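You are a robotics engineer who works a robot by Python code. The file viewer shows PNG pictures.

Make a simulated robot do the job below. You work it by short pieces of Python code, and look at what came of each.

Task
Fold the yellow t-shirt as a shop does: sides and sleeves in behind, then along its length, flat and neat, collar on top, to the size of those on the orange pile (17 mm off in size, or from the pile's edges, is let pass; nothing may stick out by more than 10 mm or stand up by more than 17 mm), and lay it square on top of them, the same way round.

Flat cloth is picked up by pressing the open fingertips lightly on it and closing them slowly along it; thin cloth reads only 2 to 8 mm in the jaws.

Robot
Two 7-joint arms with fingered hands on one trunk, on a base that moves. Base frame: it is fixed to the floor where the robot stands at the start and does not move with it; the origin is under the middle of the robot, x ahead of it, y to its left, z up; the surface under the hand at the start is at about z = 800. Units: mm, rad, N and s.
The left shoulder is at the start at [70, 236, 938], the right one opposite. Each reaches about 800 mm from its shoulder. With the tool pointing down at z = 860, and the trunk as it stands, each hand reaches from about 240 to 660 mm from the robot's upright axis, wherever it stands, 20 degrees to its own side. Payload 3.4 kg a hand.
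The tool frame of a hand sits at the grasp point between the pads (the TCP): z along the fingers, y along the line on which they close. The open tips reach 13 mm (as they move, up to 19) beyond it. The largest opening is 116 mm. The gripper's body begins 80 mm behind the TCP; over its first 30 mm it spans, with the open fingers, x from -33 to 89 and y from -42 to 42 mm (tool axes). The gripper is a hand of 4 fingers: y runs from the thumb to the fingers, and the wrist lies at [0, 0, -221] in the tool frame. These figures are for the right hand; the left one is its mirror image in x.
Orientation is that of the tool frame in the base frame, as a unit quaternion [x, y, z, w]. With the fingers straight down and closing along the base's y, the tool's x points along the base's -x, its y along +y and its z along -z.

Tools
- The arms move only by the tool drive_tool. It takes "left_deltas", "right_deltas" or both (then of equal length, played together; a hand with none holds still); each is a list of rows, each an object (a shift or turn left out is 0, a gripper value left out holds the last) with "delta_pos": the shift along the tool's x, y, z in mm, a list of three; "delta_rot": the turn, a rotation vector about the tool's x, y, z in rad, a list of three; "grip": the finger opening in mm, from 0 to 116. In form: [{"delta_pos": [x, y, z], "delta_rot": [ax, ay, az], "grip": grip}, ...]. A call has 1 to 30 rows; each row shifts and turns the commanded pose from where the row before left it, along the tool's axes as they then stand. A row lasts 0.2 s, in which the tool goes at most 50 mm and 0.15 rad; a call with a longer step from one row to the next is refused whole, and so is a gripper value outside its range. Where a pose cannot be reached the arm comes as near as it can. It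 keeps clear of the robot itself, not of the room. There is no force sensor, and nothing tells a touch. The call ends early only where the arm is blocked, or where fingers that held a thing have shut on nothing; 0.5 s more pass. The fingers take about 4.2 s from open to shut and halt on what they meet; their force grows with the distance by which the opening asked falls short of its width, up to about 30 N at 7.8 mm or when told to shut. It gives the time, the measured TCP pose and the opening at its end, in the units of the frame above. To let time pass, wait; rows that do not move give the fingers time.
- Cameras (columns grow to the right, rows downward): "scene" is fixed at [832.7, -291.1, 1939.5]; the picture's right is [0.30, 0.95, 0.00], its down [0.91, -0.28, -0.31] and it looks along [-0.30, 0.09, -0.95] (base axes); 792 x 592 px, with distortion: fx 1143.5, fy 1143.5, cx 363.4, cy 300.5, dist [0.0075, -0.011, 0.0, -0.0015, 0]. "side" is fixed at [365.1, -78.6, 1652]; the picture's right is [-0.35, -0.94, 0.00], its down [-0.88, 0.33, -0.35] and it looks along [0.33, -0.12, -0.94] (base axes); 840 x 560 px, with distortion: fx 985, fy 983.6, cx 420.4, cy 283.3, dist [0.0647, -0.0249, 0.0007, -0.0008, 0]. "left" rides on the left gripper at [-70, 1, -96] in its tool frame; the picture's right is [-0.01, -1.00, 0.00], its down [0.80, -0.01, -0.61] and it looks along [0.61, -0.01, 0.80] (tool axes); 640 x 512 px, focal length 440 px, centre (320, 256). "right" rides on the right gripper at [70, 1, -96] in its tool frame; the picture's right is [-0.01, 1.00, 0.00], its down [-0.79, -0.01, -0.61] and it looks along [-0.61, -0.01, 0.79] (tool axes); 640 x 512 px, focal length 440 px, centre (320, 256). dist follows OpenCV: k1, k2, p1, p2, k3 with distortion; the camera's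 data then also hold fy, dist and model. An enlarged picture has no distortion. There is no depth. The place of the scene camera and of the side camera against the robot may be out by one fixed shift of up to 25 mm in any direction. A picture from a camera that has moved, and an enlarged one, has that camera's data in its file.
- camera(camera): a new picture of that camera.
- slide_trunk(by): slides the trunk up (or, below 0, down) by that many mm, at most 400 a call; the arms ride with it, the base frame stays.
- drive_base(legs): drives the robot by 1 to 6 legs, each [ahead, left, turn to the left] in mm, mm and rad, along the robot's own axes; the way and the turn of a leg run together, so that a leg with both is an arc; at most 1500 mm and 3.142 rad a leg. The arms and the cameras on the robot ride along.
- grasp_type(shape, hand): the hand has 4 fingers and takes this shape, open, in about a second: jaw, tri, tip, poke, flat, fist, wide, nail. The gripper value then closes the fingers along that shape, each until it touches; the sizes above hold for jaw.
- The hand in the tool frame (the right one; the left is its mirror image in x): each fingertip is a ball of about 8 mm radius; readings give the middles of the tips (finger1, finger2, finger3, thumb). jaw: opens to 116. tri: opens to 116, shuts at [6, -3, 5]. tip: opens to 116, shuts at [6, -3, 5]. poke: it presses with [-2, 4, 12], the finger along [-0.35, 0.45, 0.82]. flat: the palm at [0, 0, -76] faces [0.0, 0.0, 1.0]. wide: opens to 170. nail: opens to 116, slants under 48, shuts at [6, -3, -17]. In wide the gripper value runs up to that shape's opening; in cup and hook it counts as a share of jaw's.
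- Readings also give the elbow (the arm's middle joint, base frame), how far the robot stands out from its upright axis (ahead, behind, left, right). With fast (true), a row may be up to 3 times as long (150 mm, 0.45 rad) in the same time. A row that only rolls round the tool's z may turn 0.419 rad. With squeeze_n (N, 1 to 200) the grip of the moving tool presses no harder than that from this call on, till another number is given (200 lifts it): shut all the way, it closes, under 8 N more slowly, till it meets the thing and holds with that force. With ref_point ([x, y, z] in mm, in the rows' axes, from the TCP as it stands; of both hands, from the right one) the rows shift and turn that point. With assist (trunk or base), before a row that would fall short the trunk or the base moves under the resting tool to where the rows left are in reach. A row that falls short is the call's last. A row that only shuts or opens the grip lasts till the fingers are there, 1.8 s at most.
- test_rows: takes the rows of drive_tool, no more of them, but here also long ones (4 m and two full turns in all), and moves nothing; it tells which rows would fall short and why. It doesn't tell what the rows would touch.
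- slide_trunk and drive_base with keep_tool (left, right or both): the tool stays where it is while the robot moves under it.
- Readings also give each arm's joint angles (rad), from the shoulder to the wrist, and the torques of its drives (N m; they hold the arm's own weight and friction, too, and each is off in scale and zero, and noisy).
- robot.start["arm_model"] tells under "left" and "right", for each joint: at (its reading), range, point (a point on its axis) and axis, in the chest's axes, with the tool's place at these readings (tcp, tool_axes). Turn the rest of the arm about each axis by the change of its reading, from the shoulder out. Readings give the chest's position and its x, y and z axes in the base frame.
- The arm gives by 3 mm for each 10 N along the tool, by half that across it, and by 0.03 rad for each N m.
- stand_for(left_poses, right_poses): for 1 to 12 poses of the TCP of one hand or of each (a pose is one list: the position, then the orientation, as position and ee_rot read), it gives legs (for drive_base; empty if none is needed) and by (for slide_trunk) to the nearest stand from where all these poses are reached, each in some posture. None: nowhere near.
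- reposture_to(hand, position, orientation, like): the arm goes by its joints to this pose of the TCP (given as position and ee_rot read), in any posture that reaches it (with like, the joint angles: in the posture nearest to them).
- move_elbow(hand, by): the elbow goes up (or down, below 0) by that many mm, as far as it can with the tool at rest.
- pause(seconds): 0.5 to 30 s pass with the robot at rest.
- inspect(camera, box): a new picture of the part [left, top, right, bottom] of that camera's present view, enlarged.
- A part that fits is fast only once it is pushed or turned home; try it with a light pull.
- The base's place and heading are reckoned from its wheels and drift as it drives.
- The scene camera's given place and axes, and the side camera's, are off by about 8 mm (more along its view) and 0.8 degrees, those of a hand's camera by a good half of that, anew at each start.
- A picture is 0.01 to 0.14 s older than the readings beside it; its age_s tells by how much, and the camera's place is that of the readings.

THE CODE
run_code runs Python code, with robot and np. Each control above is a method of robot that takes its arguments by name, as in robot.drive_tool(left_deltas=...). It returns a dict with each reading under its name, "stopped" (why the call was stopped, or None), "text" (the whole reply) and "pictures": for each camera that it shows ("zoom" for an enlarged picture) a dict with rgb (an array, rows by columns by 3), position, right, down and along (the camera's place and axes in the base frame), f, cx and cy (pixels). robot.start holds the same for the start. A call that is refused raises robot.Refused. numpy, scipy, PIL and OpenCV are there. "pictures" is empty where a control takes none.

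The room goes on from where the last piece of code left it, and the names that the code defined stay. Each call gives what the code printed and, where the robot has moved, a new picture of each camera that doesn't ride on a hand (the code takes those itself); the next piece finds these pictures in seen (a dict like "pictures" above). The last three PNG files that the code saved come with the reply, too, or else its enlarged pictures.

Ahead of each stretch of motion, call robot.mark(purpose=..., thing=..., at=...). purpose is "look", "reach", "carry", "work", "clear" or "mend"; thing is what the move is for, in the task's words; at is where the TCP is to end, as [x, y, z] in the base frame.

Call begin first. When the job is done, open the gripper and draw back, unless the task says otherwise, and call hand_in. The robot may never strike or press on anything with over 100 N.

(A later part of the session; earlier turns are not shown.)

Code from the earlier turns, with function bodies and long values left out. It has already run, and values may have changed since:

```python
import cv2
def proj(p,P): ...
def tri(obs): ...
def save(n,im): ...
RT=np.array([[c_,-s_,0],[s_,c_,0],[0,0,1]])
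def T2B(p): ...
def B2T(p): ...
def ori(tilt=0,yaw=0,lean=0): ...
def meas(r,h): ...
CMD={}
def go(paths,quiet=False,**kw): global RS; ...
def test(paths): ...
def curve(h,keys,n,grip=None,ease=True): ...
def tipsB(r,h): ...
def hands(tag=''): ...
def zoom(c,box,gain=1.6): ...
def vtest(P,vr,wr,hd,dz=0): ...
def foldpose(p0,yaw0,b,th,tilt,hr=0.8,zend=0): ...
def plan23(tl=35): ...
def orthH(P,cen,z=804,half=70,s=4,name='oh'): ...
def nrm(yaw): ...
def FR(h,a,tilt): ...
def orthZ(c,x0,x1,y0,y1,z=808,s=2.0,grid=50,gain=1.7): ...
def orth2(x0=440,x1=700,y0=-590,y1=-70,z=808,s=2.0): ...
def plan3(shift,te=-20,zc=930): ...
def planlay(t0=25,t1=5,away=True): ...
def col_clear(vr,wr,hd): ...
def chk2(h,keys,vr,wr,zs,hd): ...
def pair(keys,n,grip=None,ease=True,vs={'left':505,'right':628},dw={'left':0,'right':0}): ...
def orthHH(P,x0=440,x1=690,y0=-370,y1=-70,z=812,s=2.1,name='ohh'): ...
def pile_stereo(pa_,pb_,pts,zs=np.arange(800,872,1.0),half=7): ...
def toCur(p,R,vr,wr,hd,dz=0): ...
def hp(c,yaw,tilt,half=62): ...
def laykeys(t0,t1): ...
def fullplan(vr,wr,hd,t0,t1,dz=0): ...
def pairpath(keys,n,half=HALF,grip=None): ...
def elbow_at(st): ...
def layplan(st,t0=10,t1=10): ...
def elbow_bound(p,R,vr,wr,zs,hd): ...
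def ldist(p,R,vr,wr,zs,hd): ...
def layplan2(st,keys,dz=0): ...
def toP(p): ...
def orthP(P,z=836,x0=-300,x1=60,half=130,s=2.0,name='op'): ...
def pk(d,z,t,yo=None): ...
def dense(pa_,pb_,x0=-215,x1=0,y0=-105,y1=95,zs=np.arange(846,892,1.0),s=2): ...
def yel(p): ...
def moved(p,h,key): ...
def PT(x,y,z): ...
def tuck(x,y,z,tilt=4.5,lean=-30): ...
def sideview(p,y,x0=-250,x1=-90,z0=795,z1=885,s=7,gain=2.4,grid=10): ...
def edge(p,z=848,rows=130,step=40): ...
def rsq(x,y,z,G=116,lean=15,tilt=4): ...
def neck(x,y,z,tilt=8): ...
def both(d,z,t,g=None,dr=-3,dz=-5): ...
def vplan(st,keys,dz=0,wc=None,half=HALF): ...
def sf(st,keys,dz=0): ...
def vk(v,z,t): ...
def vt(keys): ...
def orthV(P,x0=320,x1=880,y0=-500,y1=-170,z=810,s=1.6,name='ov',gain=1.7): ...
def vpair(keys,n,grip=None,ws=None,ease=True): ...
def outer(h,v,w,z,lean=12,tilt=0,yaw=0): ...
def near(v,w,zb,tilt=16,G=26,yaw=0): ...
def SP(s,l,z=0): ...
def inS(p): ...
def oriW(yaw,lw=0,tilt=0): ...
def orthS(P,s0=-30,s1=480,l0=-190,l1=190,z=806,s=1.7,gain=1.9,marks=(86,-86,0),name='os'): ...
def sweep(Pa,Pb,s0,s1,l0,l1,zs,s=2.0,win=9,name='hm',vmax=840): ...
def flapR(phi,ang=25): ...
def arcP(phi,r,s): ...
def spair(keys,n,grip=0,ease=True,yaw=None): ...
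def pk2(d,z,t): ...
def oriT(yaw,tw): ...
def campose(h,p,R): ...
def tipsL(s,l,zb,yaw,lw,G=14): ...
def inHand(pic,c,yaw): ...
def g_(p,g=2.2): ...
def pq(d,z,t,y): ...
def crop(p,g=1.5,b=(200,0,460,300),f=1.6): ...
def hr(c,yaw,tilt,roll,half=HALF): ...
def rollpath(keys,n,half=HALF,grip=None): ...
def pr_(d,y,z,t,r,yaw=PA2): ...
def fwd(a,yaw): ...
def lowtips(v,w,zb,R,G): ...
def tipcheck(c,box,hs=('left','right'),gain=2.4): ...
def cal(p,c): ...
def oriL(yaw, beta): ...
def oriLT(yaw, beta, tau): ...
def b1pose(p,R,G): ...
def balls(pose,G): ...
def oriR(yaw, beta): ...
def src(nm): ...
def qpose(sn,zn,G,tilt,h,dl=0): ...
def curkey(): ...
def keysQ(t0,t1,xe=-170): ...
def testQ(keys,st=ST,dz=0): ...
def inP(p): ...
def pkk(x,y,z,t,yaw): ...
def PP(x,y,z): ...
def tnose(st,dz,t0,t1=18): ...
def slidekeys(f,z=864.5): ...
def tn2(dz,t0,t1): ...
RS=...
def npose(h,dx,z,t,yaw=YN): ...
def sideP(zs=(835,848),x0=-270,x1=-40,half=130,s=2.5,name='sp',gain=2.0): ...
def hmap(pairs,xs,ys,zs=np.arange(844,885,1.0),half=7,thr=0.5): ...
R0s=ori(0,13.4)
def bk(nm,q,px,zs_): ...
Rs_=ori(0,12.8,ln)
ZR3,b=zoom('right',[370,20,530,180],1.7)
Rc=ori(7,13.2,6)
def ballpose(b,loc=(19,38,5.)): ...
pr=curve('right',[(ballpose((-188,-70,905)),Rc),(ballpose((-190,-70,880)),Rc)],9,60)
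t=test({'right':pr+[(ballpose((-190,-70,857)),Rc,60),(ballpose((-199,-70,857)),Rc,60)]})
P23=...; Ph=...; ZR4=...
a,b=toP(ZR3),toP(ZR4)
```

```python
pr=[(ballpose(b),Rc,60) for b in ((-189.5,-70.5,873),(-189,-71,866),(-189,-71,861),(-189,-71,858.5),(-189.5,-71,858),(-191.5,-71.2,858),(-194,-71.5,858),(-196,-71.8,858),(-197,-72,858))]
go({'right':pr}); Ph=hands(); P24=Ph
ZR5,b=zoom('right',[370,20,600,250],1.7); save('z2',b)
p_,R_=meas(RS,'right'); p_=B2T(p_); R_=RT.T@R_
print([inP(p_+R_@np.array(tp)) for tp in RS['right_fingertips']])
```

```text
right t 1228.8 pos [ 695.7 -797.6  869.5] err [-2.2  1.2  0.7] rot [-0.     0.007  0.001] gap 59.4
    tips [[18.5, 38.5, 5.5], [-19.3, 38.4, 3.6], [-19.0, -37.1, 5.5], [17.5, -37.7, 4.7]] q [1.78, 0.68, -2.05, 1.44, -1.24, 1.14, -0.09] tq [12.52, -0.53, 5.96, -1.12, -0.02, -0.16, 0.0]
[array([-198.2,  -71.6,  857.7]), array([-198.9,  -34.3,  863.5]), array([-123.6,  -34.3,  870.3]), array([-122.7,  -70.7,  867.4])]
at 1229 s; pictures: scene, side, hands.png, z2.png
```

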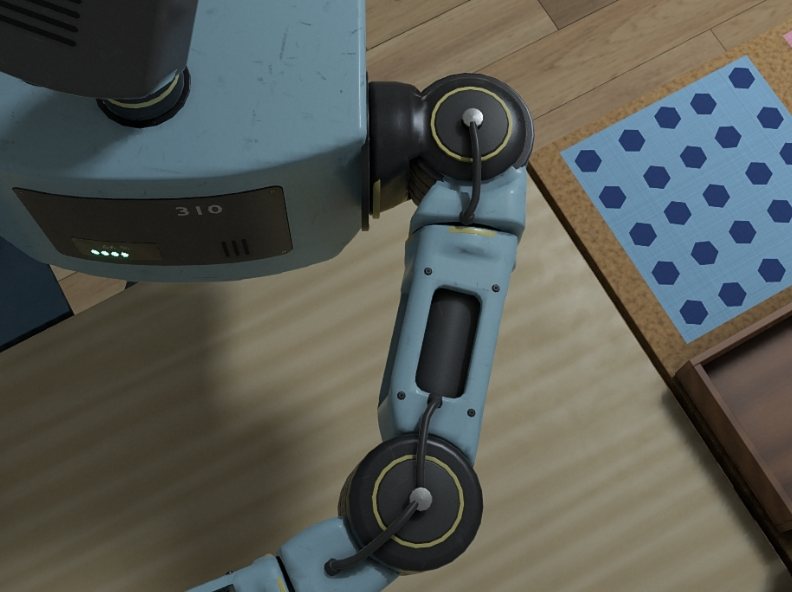

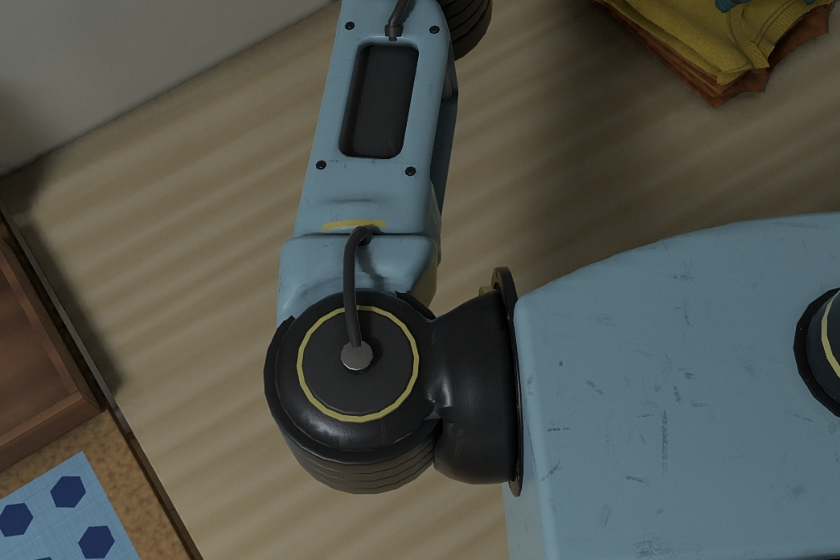

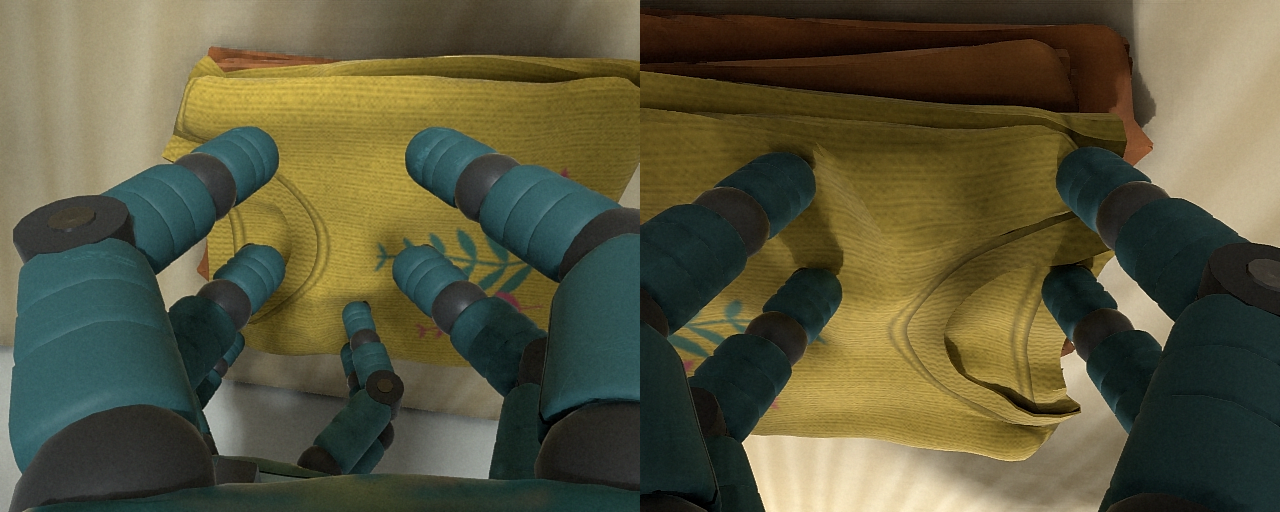

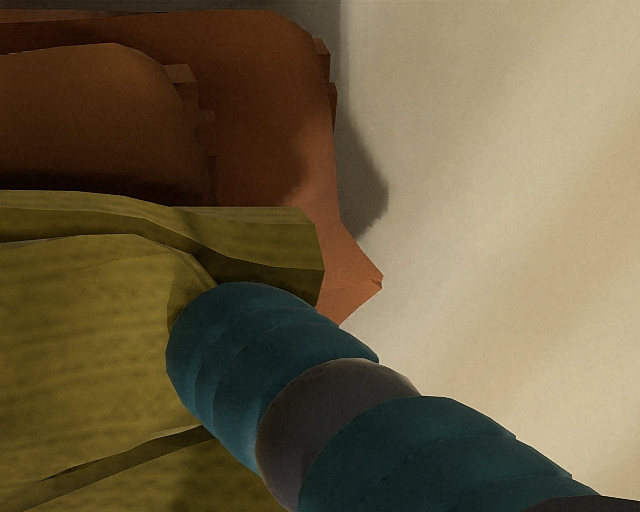

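```python
q=toP(ZR5); print(q['position'].round())
bk('shoulder corner',q,(195,257),(848,852,856)); bk('hem corner',q,(324,270),(846,850,854)); bk('hem outer',q,(305,208),(842,846)); bk('top orange',q,(165,65),(828,834))
orthP([P23['right'],P24['right']],z=852,x0=-240,x1=-100,half=110,s=3)
```

```text
[-176. -135.  953.]
shoulder corner [[-192.6, -77.6, 848.0], [-192.0, -79.8, 852.0], [-191.4, -82.0, 856.0]]
hem corner [[-207.9, -75.7, 846.0], [-206.7, -77.9, 850.0], [-205.6, -80.1, 854.0]]
hem outer [[-205.0, -81.3, 842.0], [-204.0, -83.2, 846.0]]
top orange [[-188.1, -91.8, 828.0], [-187.5, -93.9, 834.0]]
at 1229 s; pictures: op.png
```

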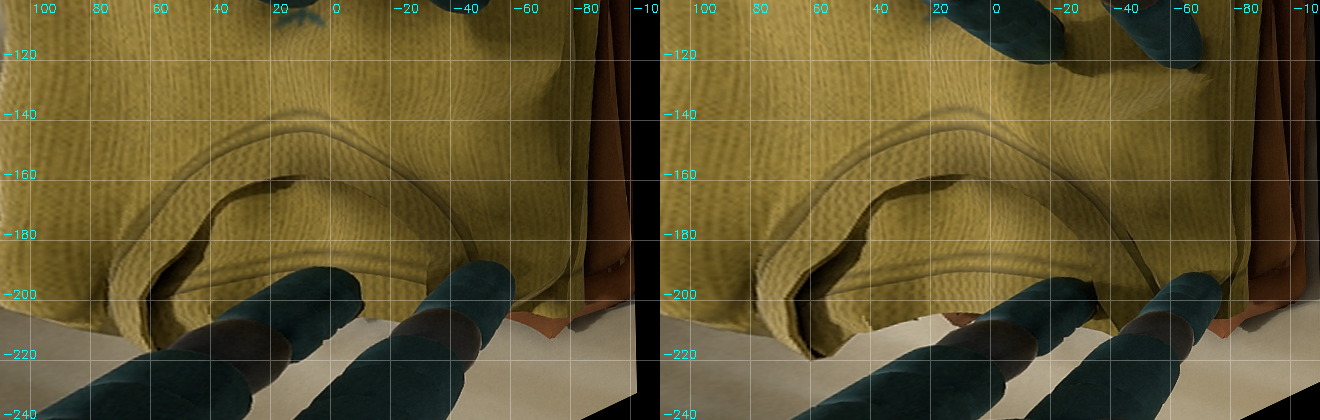

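```python
def bp(b,t,ln): R=ori(t,13.2,ln); return (PP(*b)-R@np.array((19,38,5.))+[1.5,-1.5,-0.7],R,60)
pr=[bp((-197,-72,863),7.3,6.3),bp((-195,-72,870),8,7),bp((-190.5,-71.5,872),9.5,8),bp((-187,-71,868),10.6,8.7),bp((-186,-71,861),11,9),bp((-186,-71,856.5),11,9),bp((-186,-71,854),11,9)]
t=test({'right':pr+[bp((-195,-71,852),11,9)]}); print(t)
if 'every row' in t:
    go({'right':pr}); Ph=hands(); P25=Ph
    ZR6,b=zoom('right',[370,20,600,250],1.7); save('z2',b)
    p_,R_=meas(RS,'right'); p_=B2T(p_); R_=RT.T@R_
    print([inP(p_+R_@np.array(tp)) for tp in RS['right_fingertips']],B2T(RS['right_elbow']).round())
```

```text
every row is in reach
right t 1230.4 pos [ 705.2 -794.7  870. ] err [-2.2  1.2  1.7] rot [-0.002  0.002  0.001] gap 59.4
    tips [[18.5, 38.5, 5.5], [-19.3, 38.4, 3.6], [-19.0, -37.1, 5.5], [17.5, -37.7, 4.7]] q [1.74, 0.7, -2.01, 1.42, -1.2, 1.1, -0.16] tq [10.84, -1.36, 5.42, -1.37, -0.08, -0.34, 0.09]
[array([-187.1,  -70.6,  854.6]), array([-188.5,  -33.5,  862.2]), array([-114. ,  -33.4,  874.5]), array([-112.5,  -69.6,  869.9])] [ 378. -853. 1171.]
at 1231 s; pictures: scene, side, hands.png, z2.png
```

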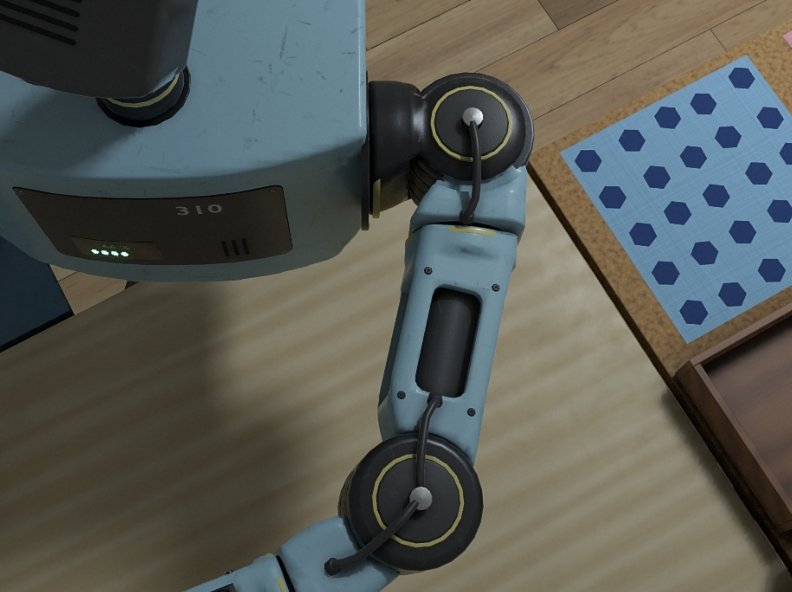

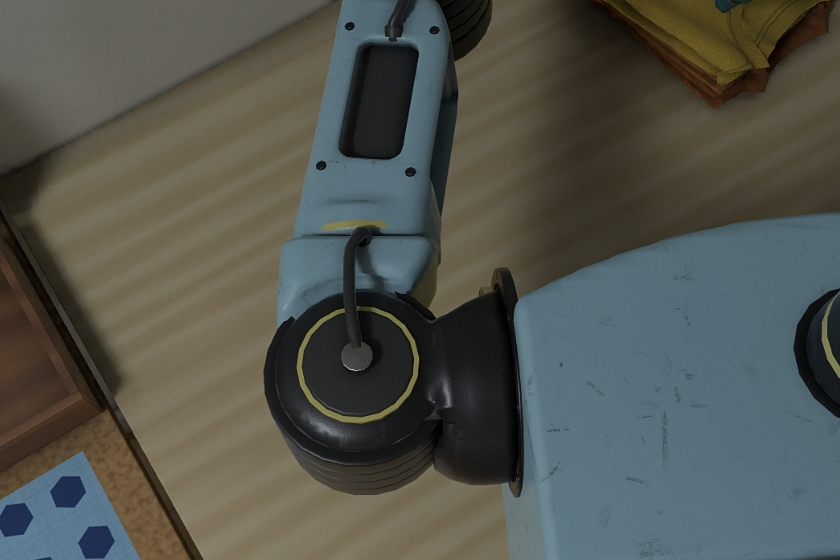

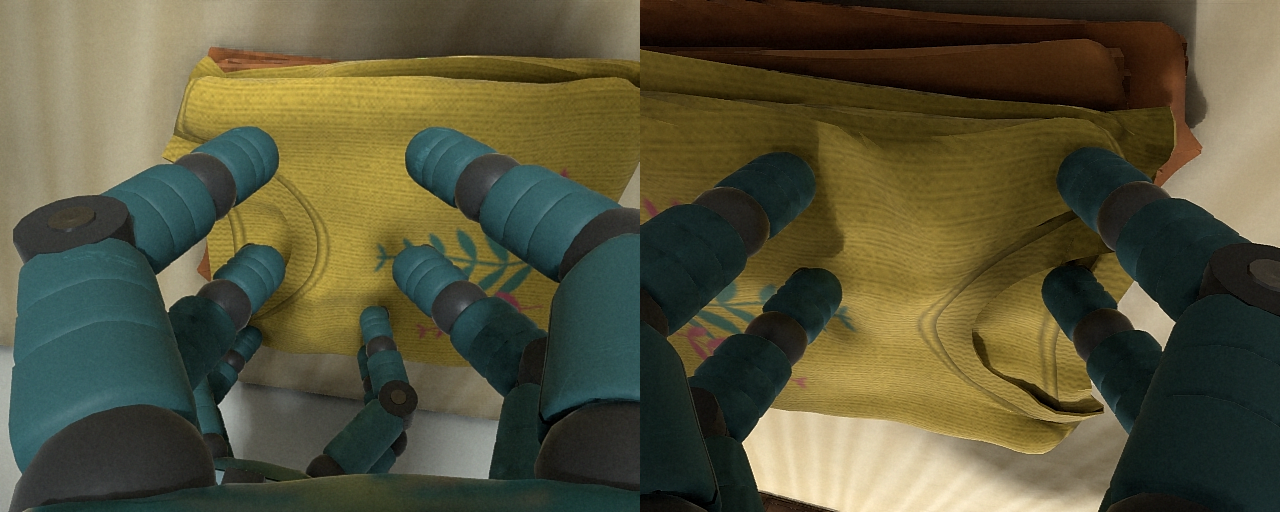

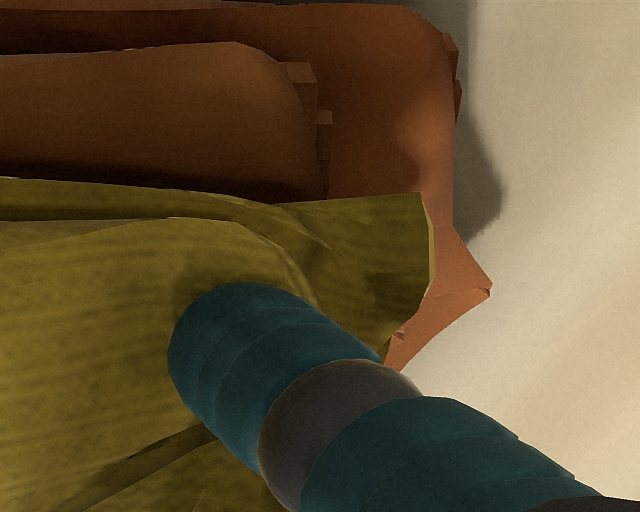

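```python
pr=[bp((-186-d,-71-0.1*d,854.2),11,9) for d in (0.6,2.2,4.5,6.8,8.4,9)]
go({'right':pr}); Ph=hands(); P26=Ph
ZR7,b=zoom('right',[370,20,600,250],1.7); save('z2',b)
orthP([P25['right'],P26['right']],z=850,x0=-240,x1=-100,half=110,s=3)
```

```text
right t 1232.1 pos [ 696.3 -797.9  869.6] err [-2.5  1.   1.1] rot [-0.005  0.002  0.003] gap 59.4
    tips [[18.5, 38.5, 5.5], [-19.3, 38.4, 3.6], [-19.0, -37.1, 5.5], [17.5, -37.7, 4.7]] q [1.75, 0.74, -2.01, 1.46, -1.21, 1.1, -0.16] tq [11.56, -0.22, 5.62, -0.93, 0.06, 0.05, 0.03]
at 1232 s; pictures: scene, side, hands.png, z2.png, op.png
```

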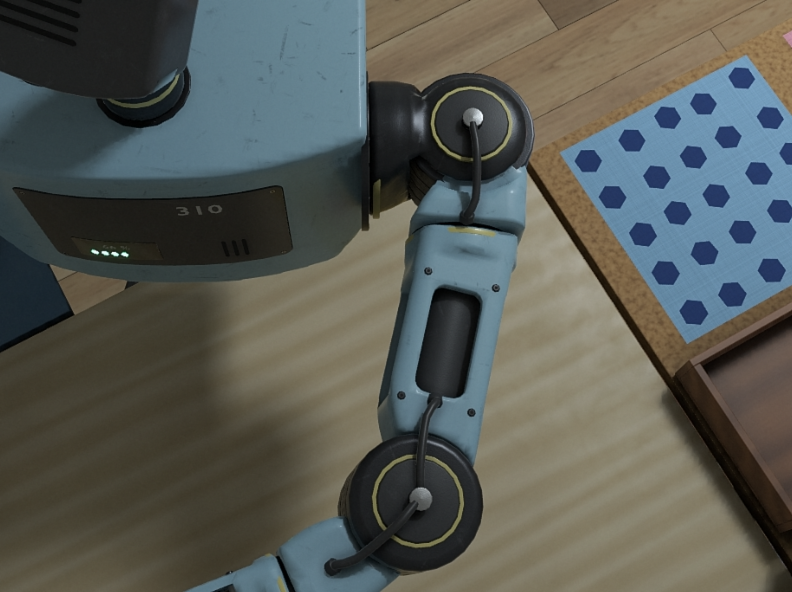

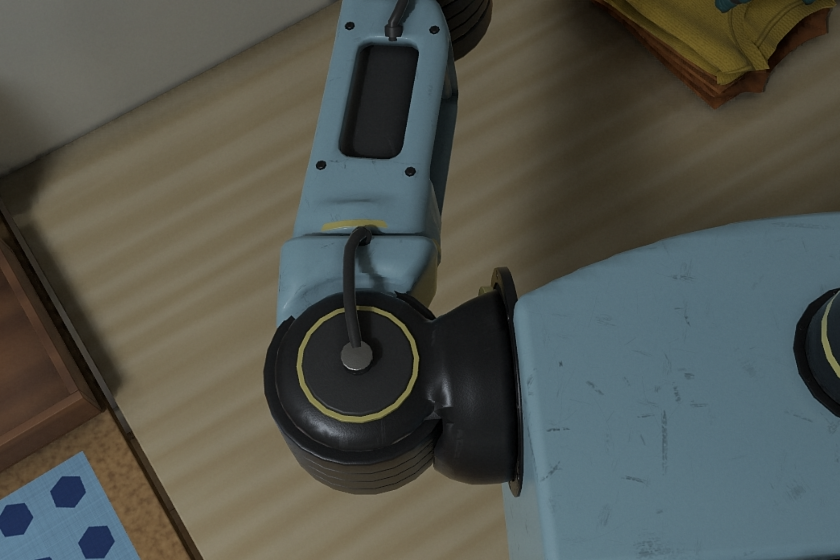

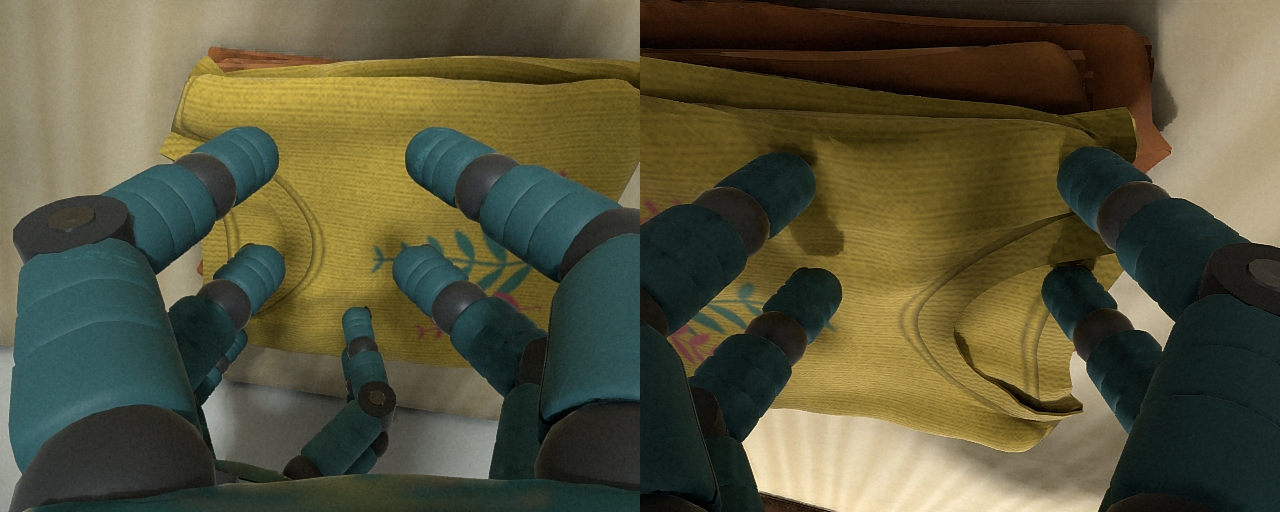

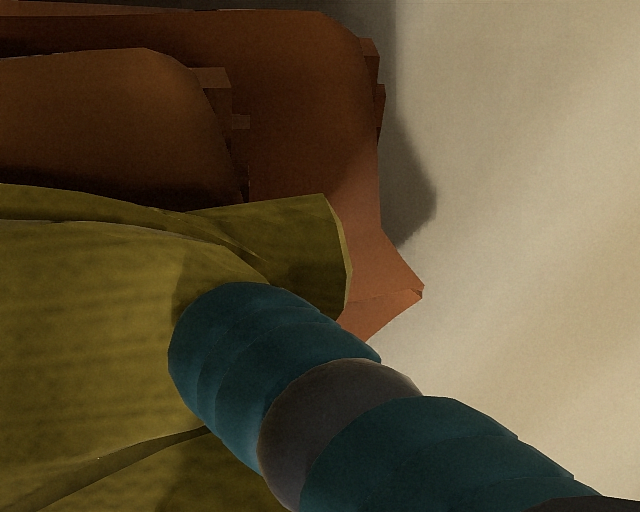

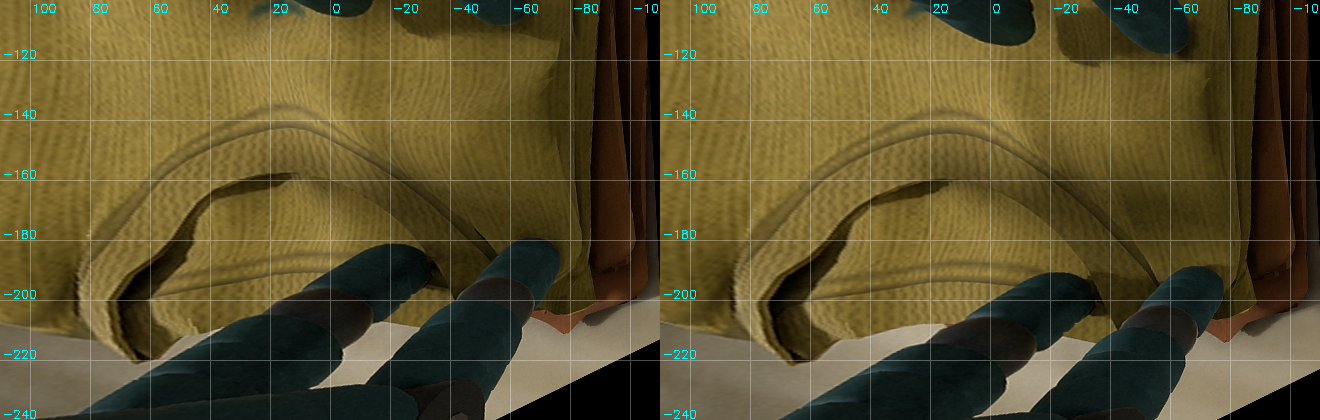

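```python
robot.mark(purpose='clear',thing='yellow t-shirt, lift the hand off it',at=T2B(PP(-140,-56,945)).tolist())
pr=[bp((-195,-71.9,z),11,9) for z in (856,860,867,877)]
CM=CMD['right']; CMD['right']=pr[-1][:2]
pr+=curve('right',[(PP(-150,-56,925),ori(4,13.3,3)),(PP(-140,-56,945),R0s)],6,60); CMD['right']=CM
go({'right':pr}); Ph=hands(); P27=Ph
orthP([Ph['left'],Ph['right']],z=852,x0=-250,x1=30,half=130,s=2.5)
ZR8,b=zoom('right',[370,20,530,180],1.7); ZL8,a=zoom('left',[140,30,300,190],1.7); save('z2',np.hstack([a,b]))
```

```text
right t 1234.5 pos [ 714.  -793.9  945.6] err [-2.5  1.1  0.6] rot [ 0.001 -0.001  0.003] gap 59.4
    tips [[18.5, 38.5, 5.5], [-19.3, 38.4, 3.6], [-19.0, -37.1, 5.5], [17.5, -37.7, 4.7]] q [1.92, 0.52, -2.04, 1.33, -1.21, 1.37, -0.04] tq [13.24, -1.25, 5.34, -2.07, -0.17, -0.07, 0.09]
at 1235 s; pictures: scene, side, hands.png, op.png, z2.png
```

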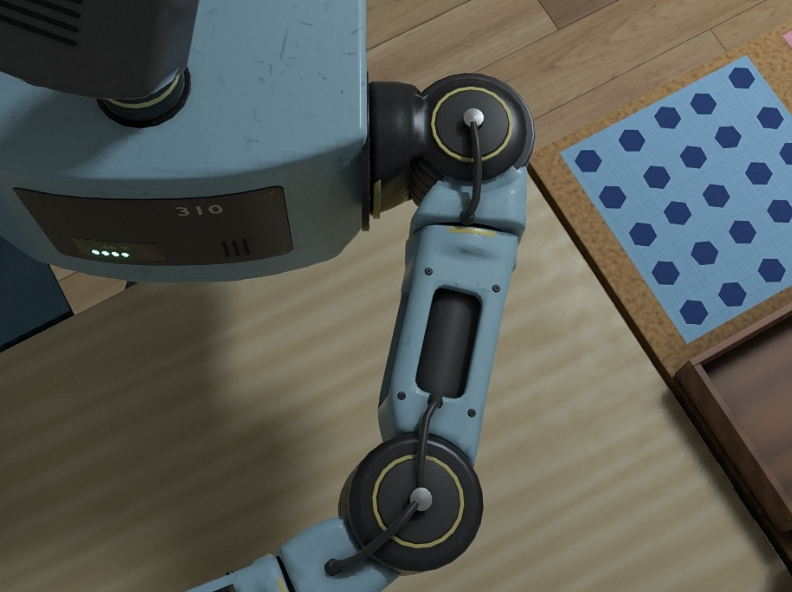

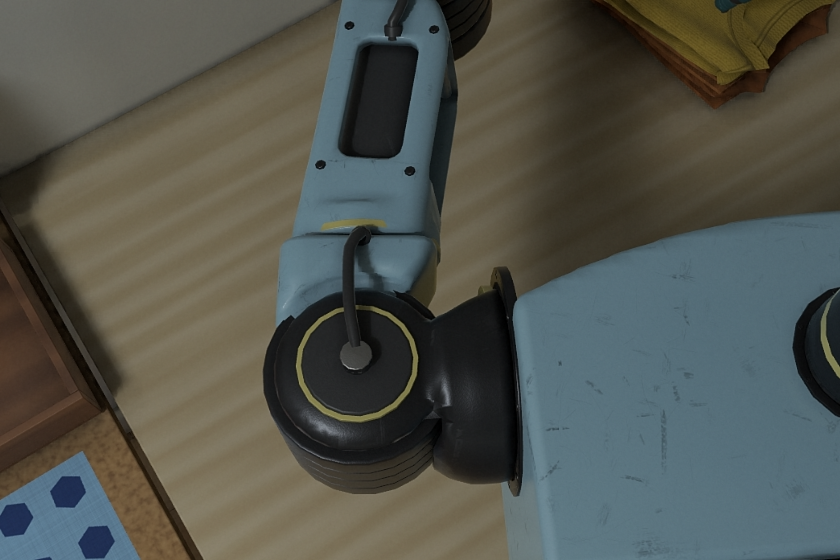

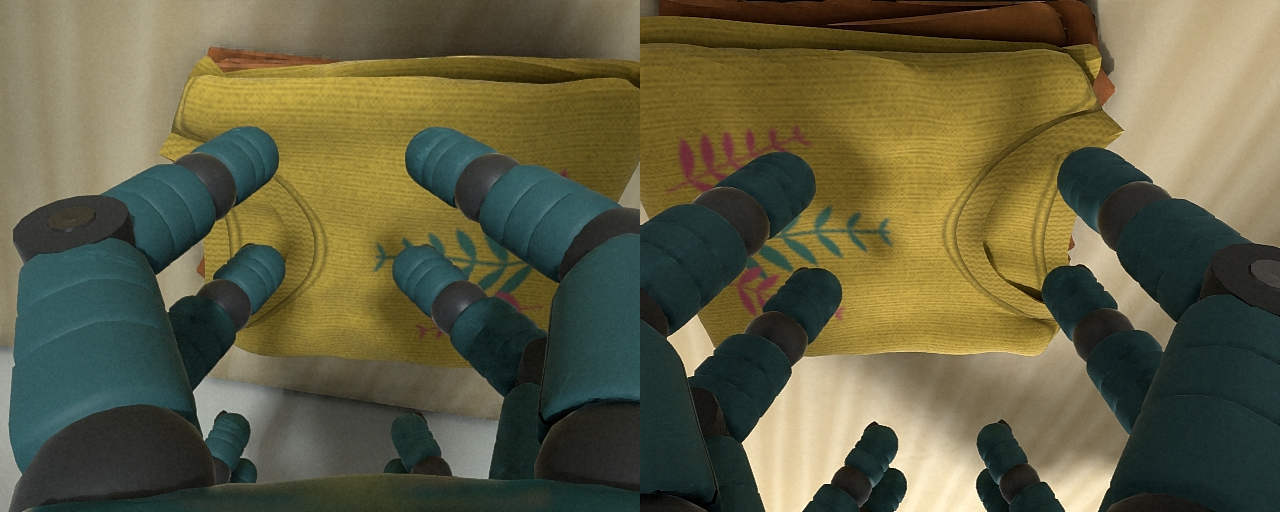

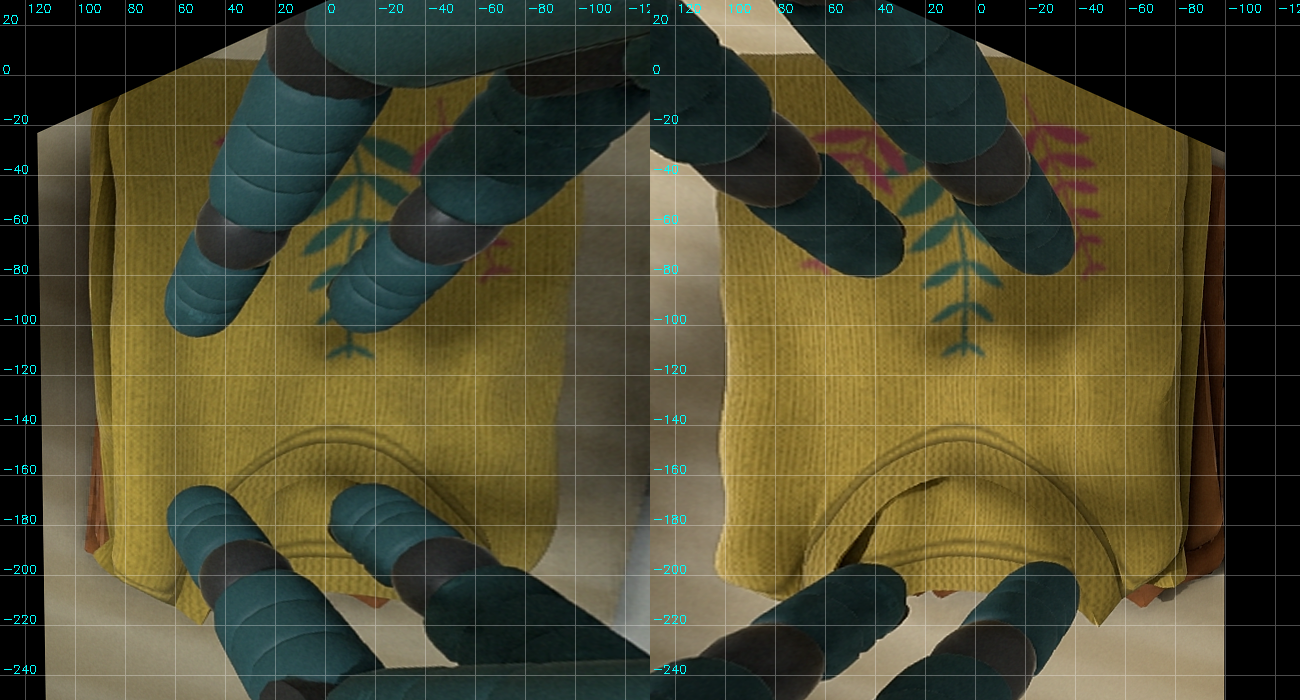

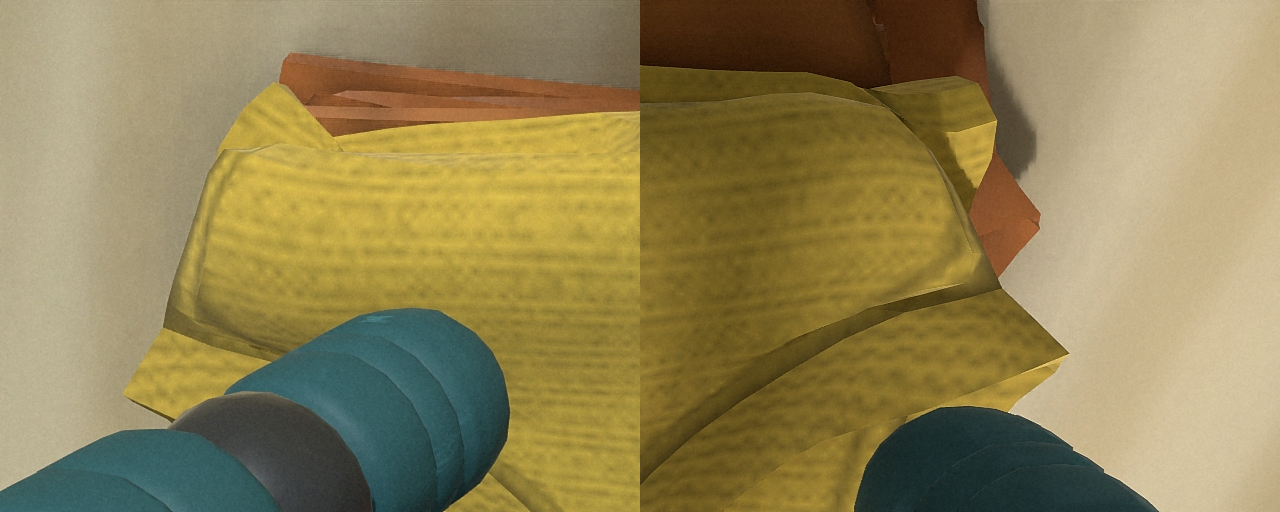

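```python
def ymask(p):
    im=cv2.GaussianBlur(p['rgb'].astype(np.float32),(0,0),1.2); r,g,b=im[...,0],im[...,1],im[...,2]
    teal=(b>0.62*g)&(g>r*1.05); grey=(b>0.62*r)&(abs(r-g)<0.2*r)
    m=(teal|grey).astype(np.uint8); m=cv2.morphologyEx(m,cv2.MORPH_OPEN,np.ones((15,15),np.uint8))
    return 1-cv2.dilate(m,np.ones((5,5),np.uint8))
def dense(pa_,pb_,zs=np.arange(842,890,1.0),win=15):
    X,Y=np.meshgrid(np.arange(12,-226,-0.5),np.arange(100,-100,-0.5),indexing='ij'); S=[]
    G=[(toP(p),cv2.cvtColor(p['rgb'],cv2.COLOR_RGB2GRAY).astype(np.float32),ymask(p).astype(np.float32)) for p in (pa_,pb_)]
    k=(2*win+1,2*win+1)
    for z in zs:
        Q=np.stack([X,Y,np.full_like(X,z)],-1); ab=[]; M=np.ones(X.shape,np.float32)
        for p,g,m in G:
            uv=np.nan_to_num(proj(p,Q)).astype(np.float32); a=np.log(cv2.remap(g,uv[...,0],uv[...,1],cv2.INTER_LINEAR)+10); M*=cv2.remap(m,uv[...,0],uv[...,1],cv2.INTER_NEAREST)
            ab.append(cv2.GaussianBlur(a,(0,0),1.2)-cv2.GaussianBlur(a,(0,0),5))
        ok=cv2.erode(M,np.ones((41,41),np.uint8))
        s=cv2.blur(ab[0]*ab[1],k)/np.sqrt(cv2.blur(ab[0]**2,k)*cv2.blur(ab[1]**2,k)+1e-12); S.append(s*ok)
    S=np.array(S); return X,Y,zs[S.argmax(0)],S.max(0)
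def pm(res,thr=0.55):
    xs=range(0,-215,-10); ys=range(80,-85,-10); print('    '+''.join('%4d'%y for y in ys))
    for x in xs:
        row=''
        for y in ys:
            best=(0,0)
            for X,Y,Z,S in res:
                i,j=int((12-x)*2),int((100-y)*2)
                if S[i,j]>best[1]: best=(Z[i,j],S[i,j])
            row+='%4d'%best[0] if best[1]>thr else '   .'
        print('%4d'%x+row)
D1=dense(P27['left'],P27['right']); pm([D1])
```

```text
80  70  60  50  40  30  20  10   0 -10 -20 -30 -40 -50 -60 -70 -80
   0   .   .   .   .   .   .   .   .   .   .   .   .   .   .   .   .   .
 -10   .   .   .   .   .   .   .   .   .   .   .   .   .   .   .   .   .
 -20   .   .   .   .   .   .   .   .   .   .   .   .   .   .   .   .   .
 -30   .   .   .   .   .   .   .   .   .   .   .   .   .   .   .   .   .
 -40   .   .   .   .   .   .   .   .   .   .   .   .   .   .   .   .   .
 -50   .   .   .   .   .   .   .   .   .   .   .   .   .   .   .   .   .
 -60   .   .   .   .   .   .   .   .   .   .   .   .   .   .   .   .   .
 -70   .   .   .   .   .   .   .   .   .   .   .   .   .   .   .   .   .
 -80   .   .   .   .   .   .   .   .   .   .   .   .   .   .   .   .   .
 -90   .   .   .   .   .   .   .   .   .   .   .   .   .   .   .   .   .
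-100   .   .   .   .   .   .   .   .   .   .   .   .   .   .   .   .   .
-110   .   .   .   .   .   .   .   .   .   .   .   .   .   .   .   .   .
-120   .   .   .   .   .   .   . 862 862 862 864   .   .   .   .   .   .
-130   .   .   .   .   .   .   .   .   .   .   .   .   .   .   .   .   .
-140   .   .   . 861 861   . 859 859 859 860 861 863   .   .   .   .   .
-150   .   .   . 861 860 860 859 860 858 860 860   .   .   .   .   .   .
-160   .   .   .   .   .   . 858   .   .   .   .   .   .   .   .   .   .
-170   .   .   .   .   .   .   .   .   .   .   .   .   .   .   .   .   .
-180   .   .   .   .   .   .   .   .   .   .   .   .   .   .   .   .   .
-190   .   .   .   .   .   .   .   .   .   .   .   .   .   .   .   .   .
-200   .   .   .   .   .   .   .   .   .   .   .   .   .   .   .   .   .
-210   .   .   .   .   .   .   .   .   .   .   .   .   .   .   .   .   .
at 1235 s; pictures: none, as the robot has not moved
```

```python
robot.mark(purpose='clear',thing='yellow t-shirt on the orange pile, draw the hands back',at=T2B(PP(-105,72,1015)).tolist())
p={'left':curve('left',[(PP(-105,72,1015),ori(6,13.2))],14,116),'right':curve('right',[(PP(-105,-52,1015),ori(6,13.2))],14,116)}
t=test(p); print(t)
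if 'every row' in t:
    go(p); Ph=hands(); P28=Ph
    print(B2T(RS['right_elbow']).round(),B2T(RS['left_elbow']).round())
    orthP([Ph['left'],Ph['right']],z=856,x0=-250,x1=30,half=130,s=2.5)
    D2=dense(P28['left'],P28['right']); pm([D1,D2],0.5)
```

```text
every row is in reach
left t 1237.9 pos [ 721.7 -661.9 1014.8] err [ 0.3  0.5 -0.2] rot [-0.001  0.006  0.002] gap 115.5
    tips [[-19.4, 65.9, 4.9], [19.1, 66.1, 3.9], [19.6, -65.7, 3.3], [-18.3, -66.3, 5.1]] q [1.69, -0.07, -1.42, 1.08, -1.64, 1.78, 1.87] tq [15.1, -0.08, 5.25, -0.78, -0.21, 0.19, -0.06]
right t 1237.9 pos [ 746.9 -782.6 1015.8] err [-2.7  0.5  0.8] rot [0.001 0.004 0.006] gap 115.8
    tips [[18.9, 65.9, 5.8], [-19.1, 65.9, 5.0], [-18.8, -66.3, 5.0], [18.1, -65.6, 5.7]] q [1.98, 0.47, -1.94, 1.22, -1.16, 1.44, -0.07] tq [12.92, -1.1, 5.54, -2.19, -0.1, -0.24, 0.08]
[ 418. -811. 1237.] [ 695. -364. 1181.]
      80  70  60  50  40  30  20  10   0 -10 -20 -30 -40 -50 -60 -70 -80
   0   .   .   .   .   .   .   .   .   .   .   .   .   .   .   .   .   .
 -10   .   .   .   .   .   .   .   .   .   .   .   .   .   .   .   .   .
 -20   .   .   .   .   . 865   .   . 868   .   . 870   .   .   .   .   .
 -30   .   .   . 867 867 865 864 866 866 866 866 868 867 868   .   .   .
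 -40   .   . 868 868 868 865 865 866 866 866 866 867 867 867 869   .   .
 -50   .   .   . 870 868 867 866 867 867 867 867 867 867 867 868   .   .
 -60   .   . 871 871 868 867 866 866 866 867 867 867 867 867 868   .   .
 -70   .   . 871 870 868 867 865 864 864 865 866 867 867 867 867   .   .
 -80   .   .   . 869 868   . 865 863 862 862 864   . 866 867 867   .   .
 -90   .   .   . 868 868   .   . 863 862 862 863 865 865 866 867   .   .
-100   .   .   .   .   .   .   . 862 862 862 864 865 865   .   .   .   .
-110   .   .   . 864   .   . 863 863 862 862 865 865 865 866   .   .   .
-120   .   .   . 863 863   .   . 862 862 863 864 864   .   .   .   .   .
-130   .   .   . 862 862   . 861 860   . 864 864 863 863   . 865   .   .
-140   .   .   . 862 861 860 860 860 860 861 862 863 863   .   .   .   .
-150   .   .   . 862 861 860 859 859 859 860 861 861   .   .   .   .   .
-160   .   .   . 861 860 860 859 858 858 859 860 859 859   .   .   .   .
-170   .   . 862 861   .   . 859 857 853 854 858 859 859 860 862   .   .
-180   .   . 861 861 843 857 855 852 853 854 856 858 859 861 861   .   .
-190   .   . 862 862   . 857 854 853 854 856 857 857   . 861 860   .   .
-200   .   .   . 843   .   .   .   .   .   .   .   .   .   .   .   .   .
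-210   .   .   .   .   .   .   .   .   .   .   .   .   .   .   .   .   .
at 1238 s; pictures: scene, side, hands.png, op.png
```

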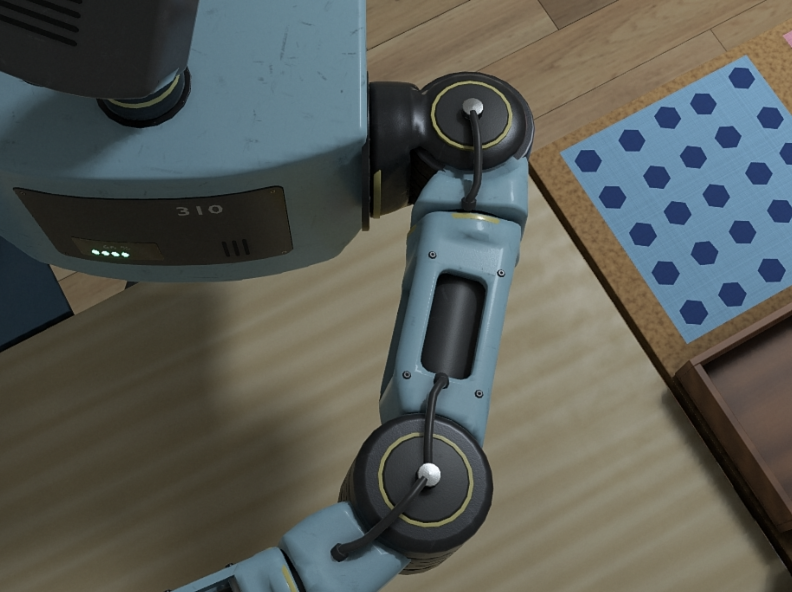

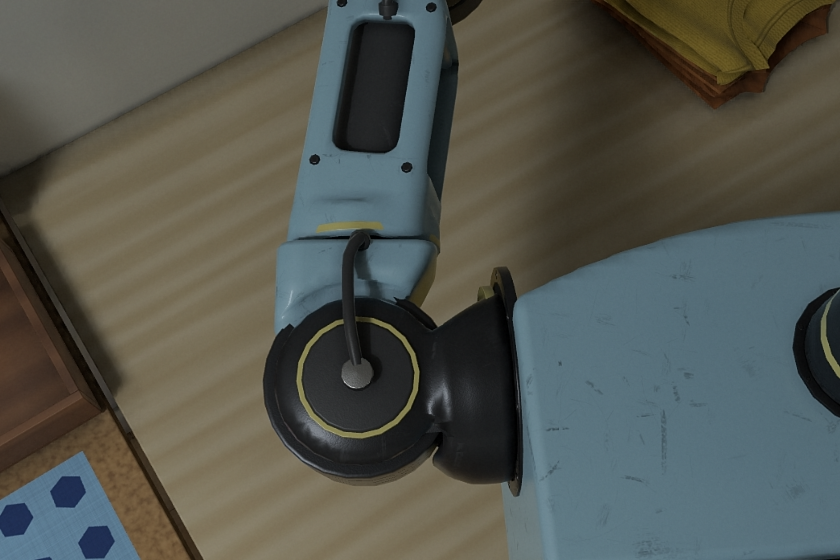

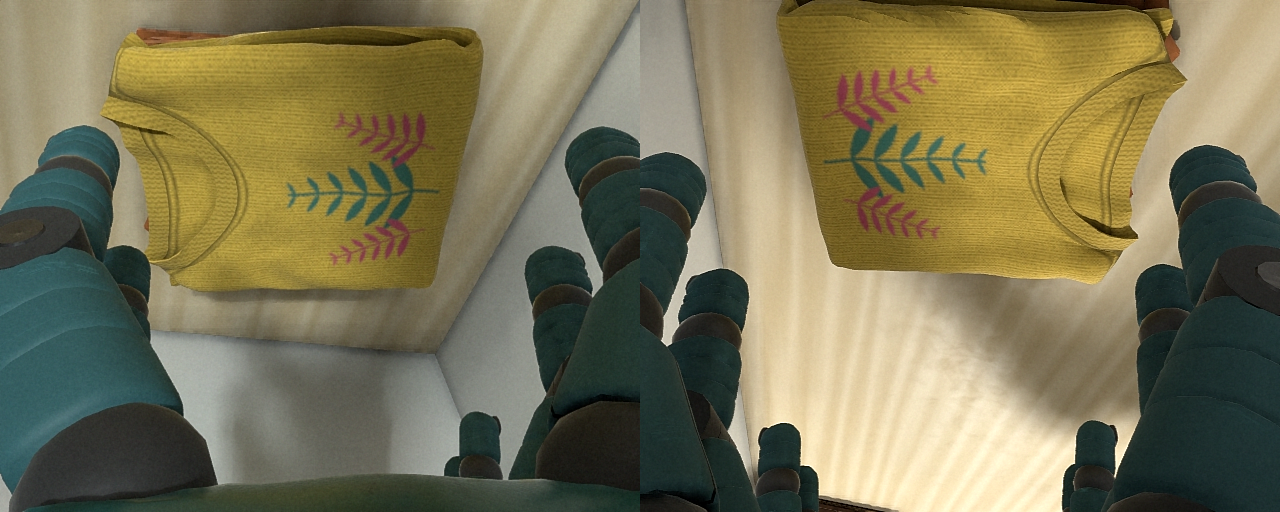

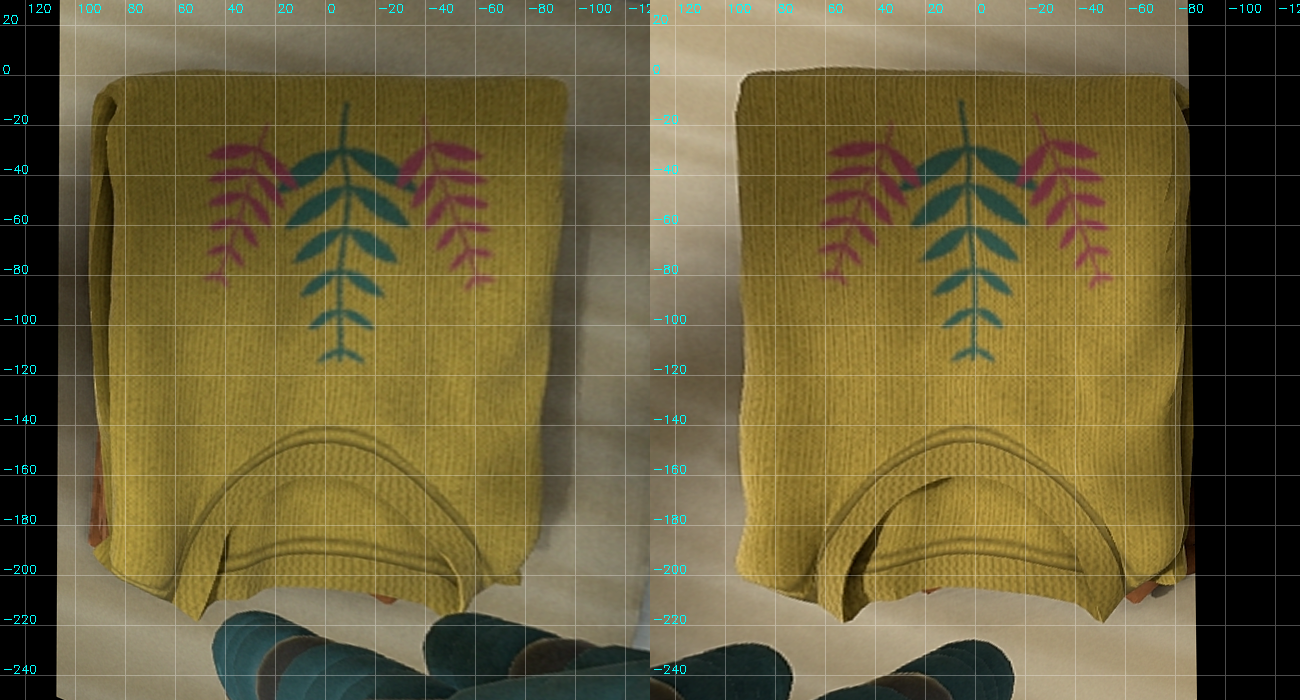

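```python
S0=robot.start['pictures']; sc=robot.camera(camera='scene')['pictures']['scene']; sd=robot.camera(camera='side')['pictures']['side']
g=lambda a: np.clip(a.astype(float)*1.5,0,255).astype(np.uint8)
save('c1',np.hstack([g(S0['scene']['rgb']),g(sc['rgb'])])); save('c2',np.hstack([g(S0['side']['rgb']),g(sd['rgb'])]))
a=cv2.resize(g(S0['side']['rgb'][0:130,580:840]),None,fx=2.6,fy=2.6,interpolation=cv2.INTER_CUBIC); b=cv2.resize(g(sd['rgb'][0:130,580:840]),None,fx=2.6,fy=2.6,interpolation=cv2.INTER_CUBIC); save('c3',np.hstack([a,b]))
```

```text
at 1238 s; pictures: c1.png, c2.png, c3.png
```

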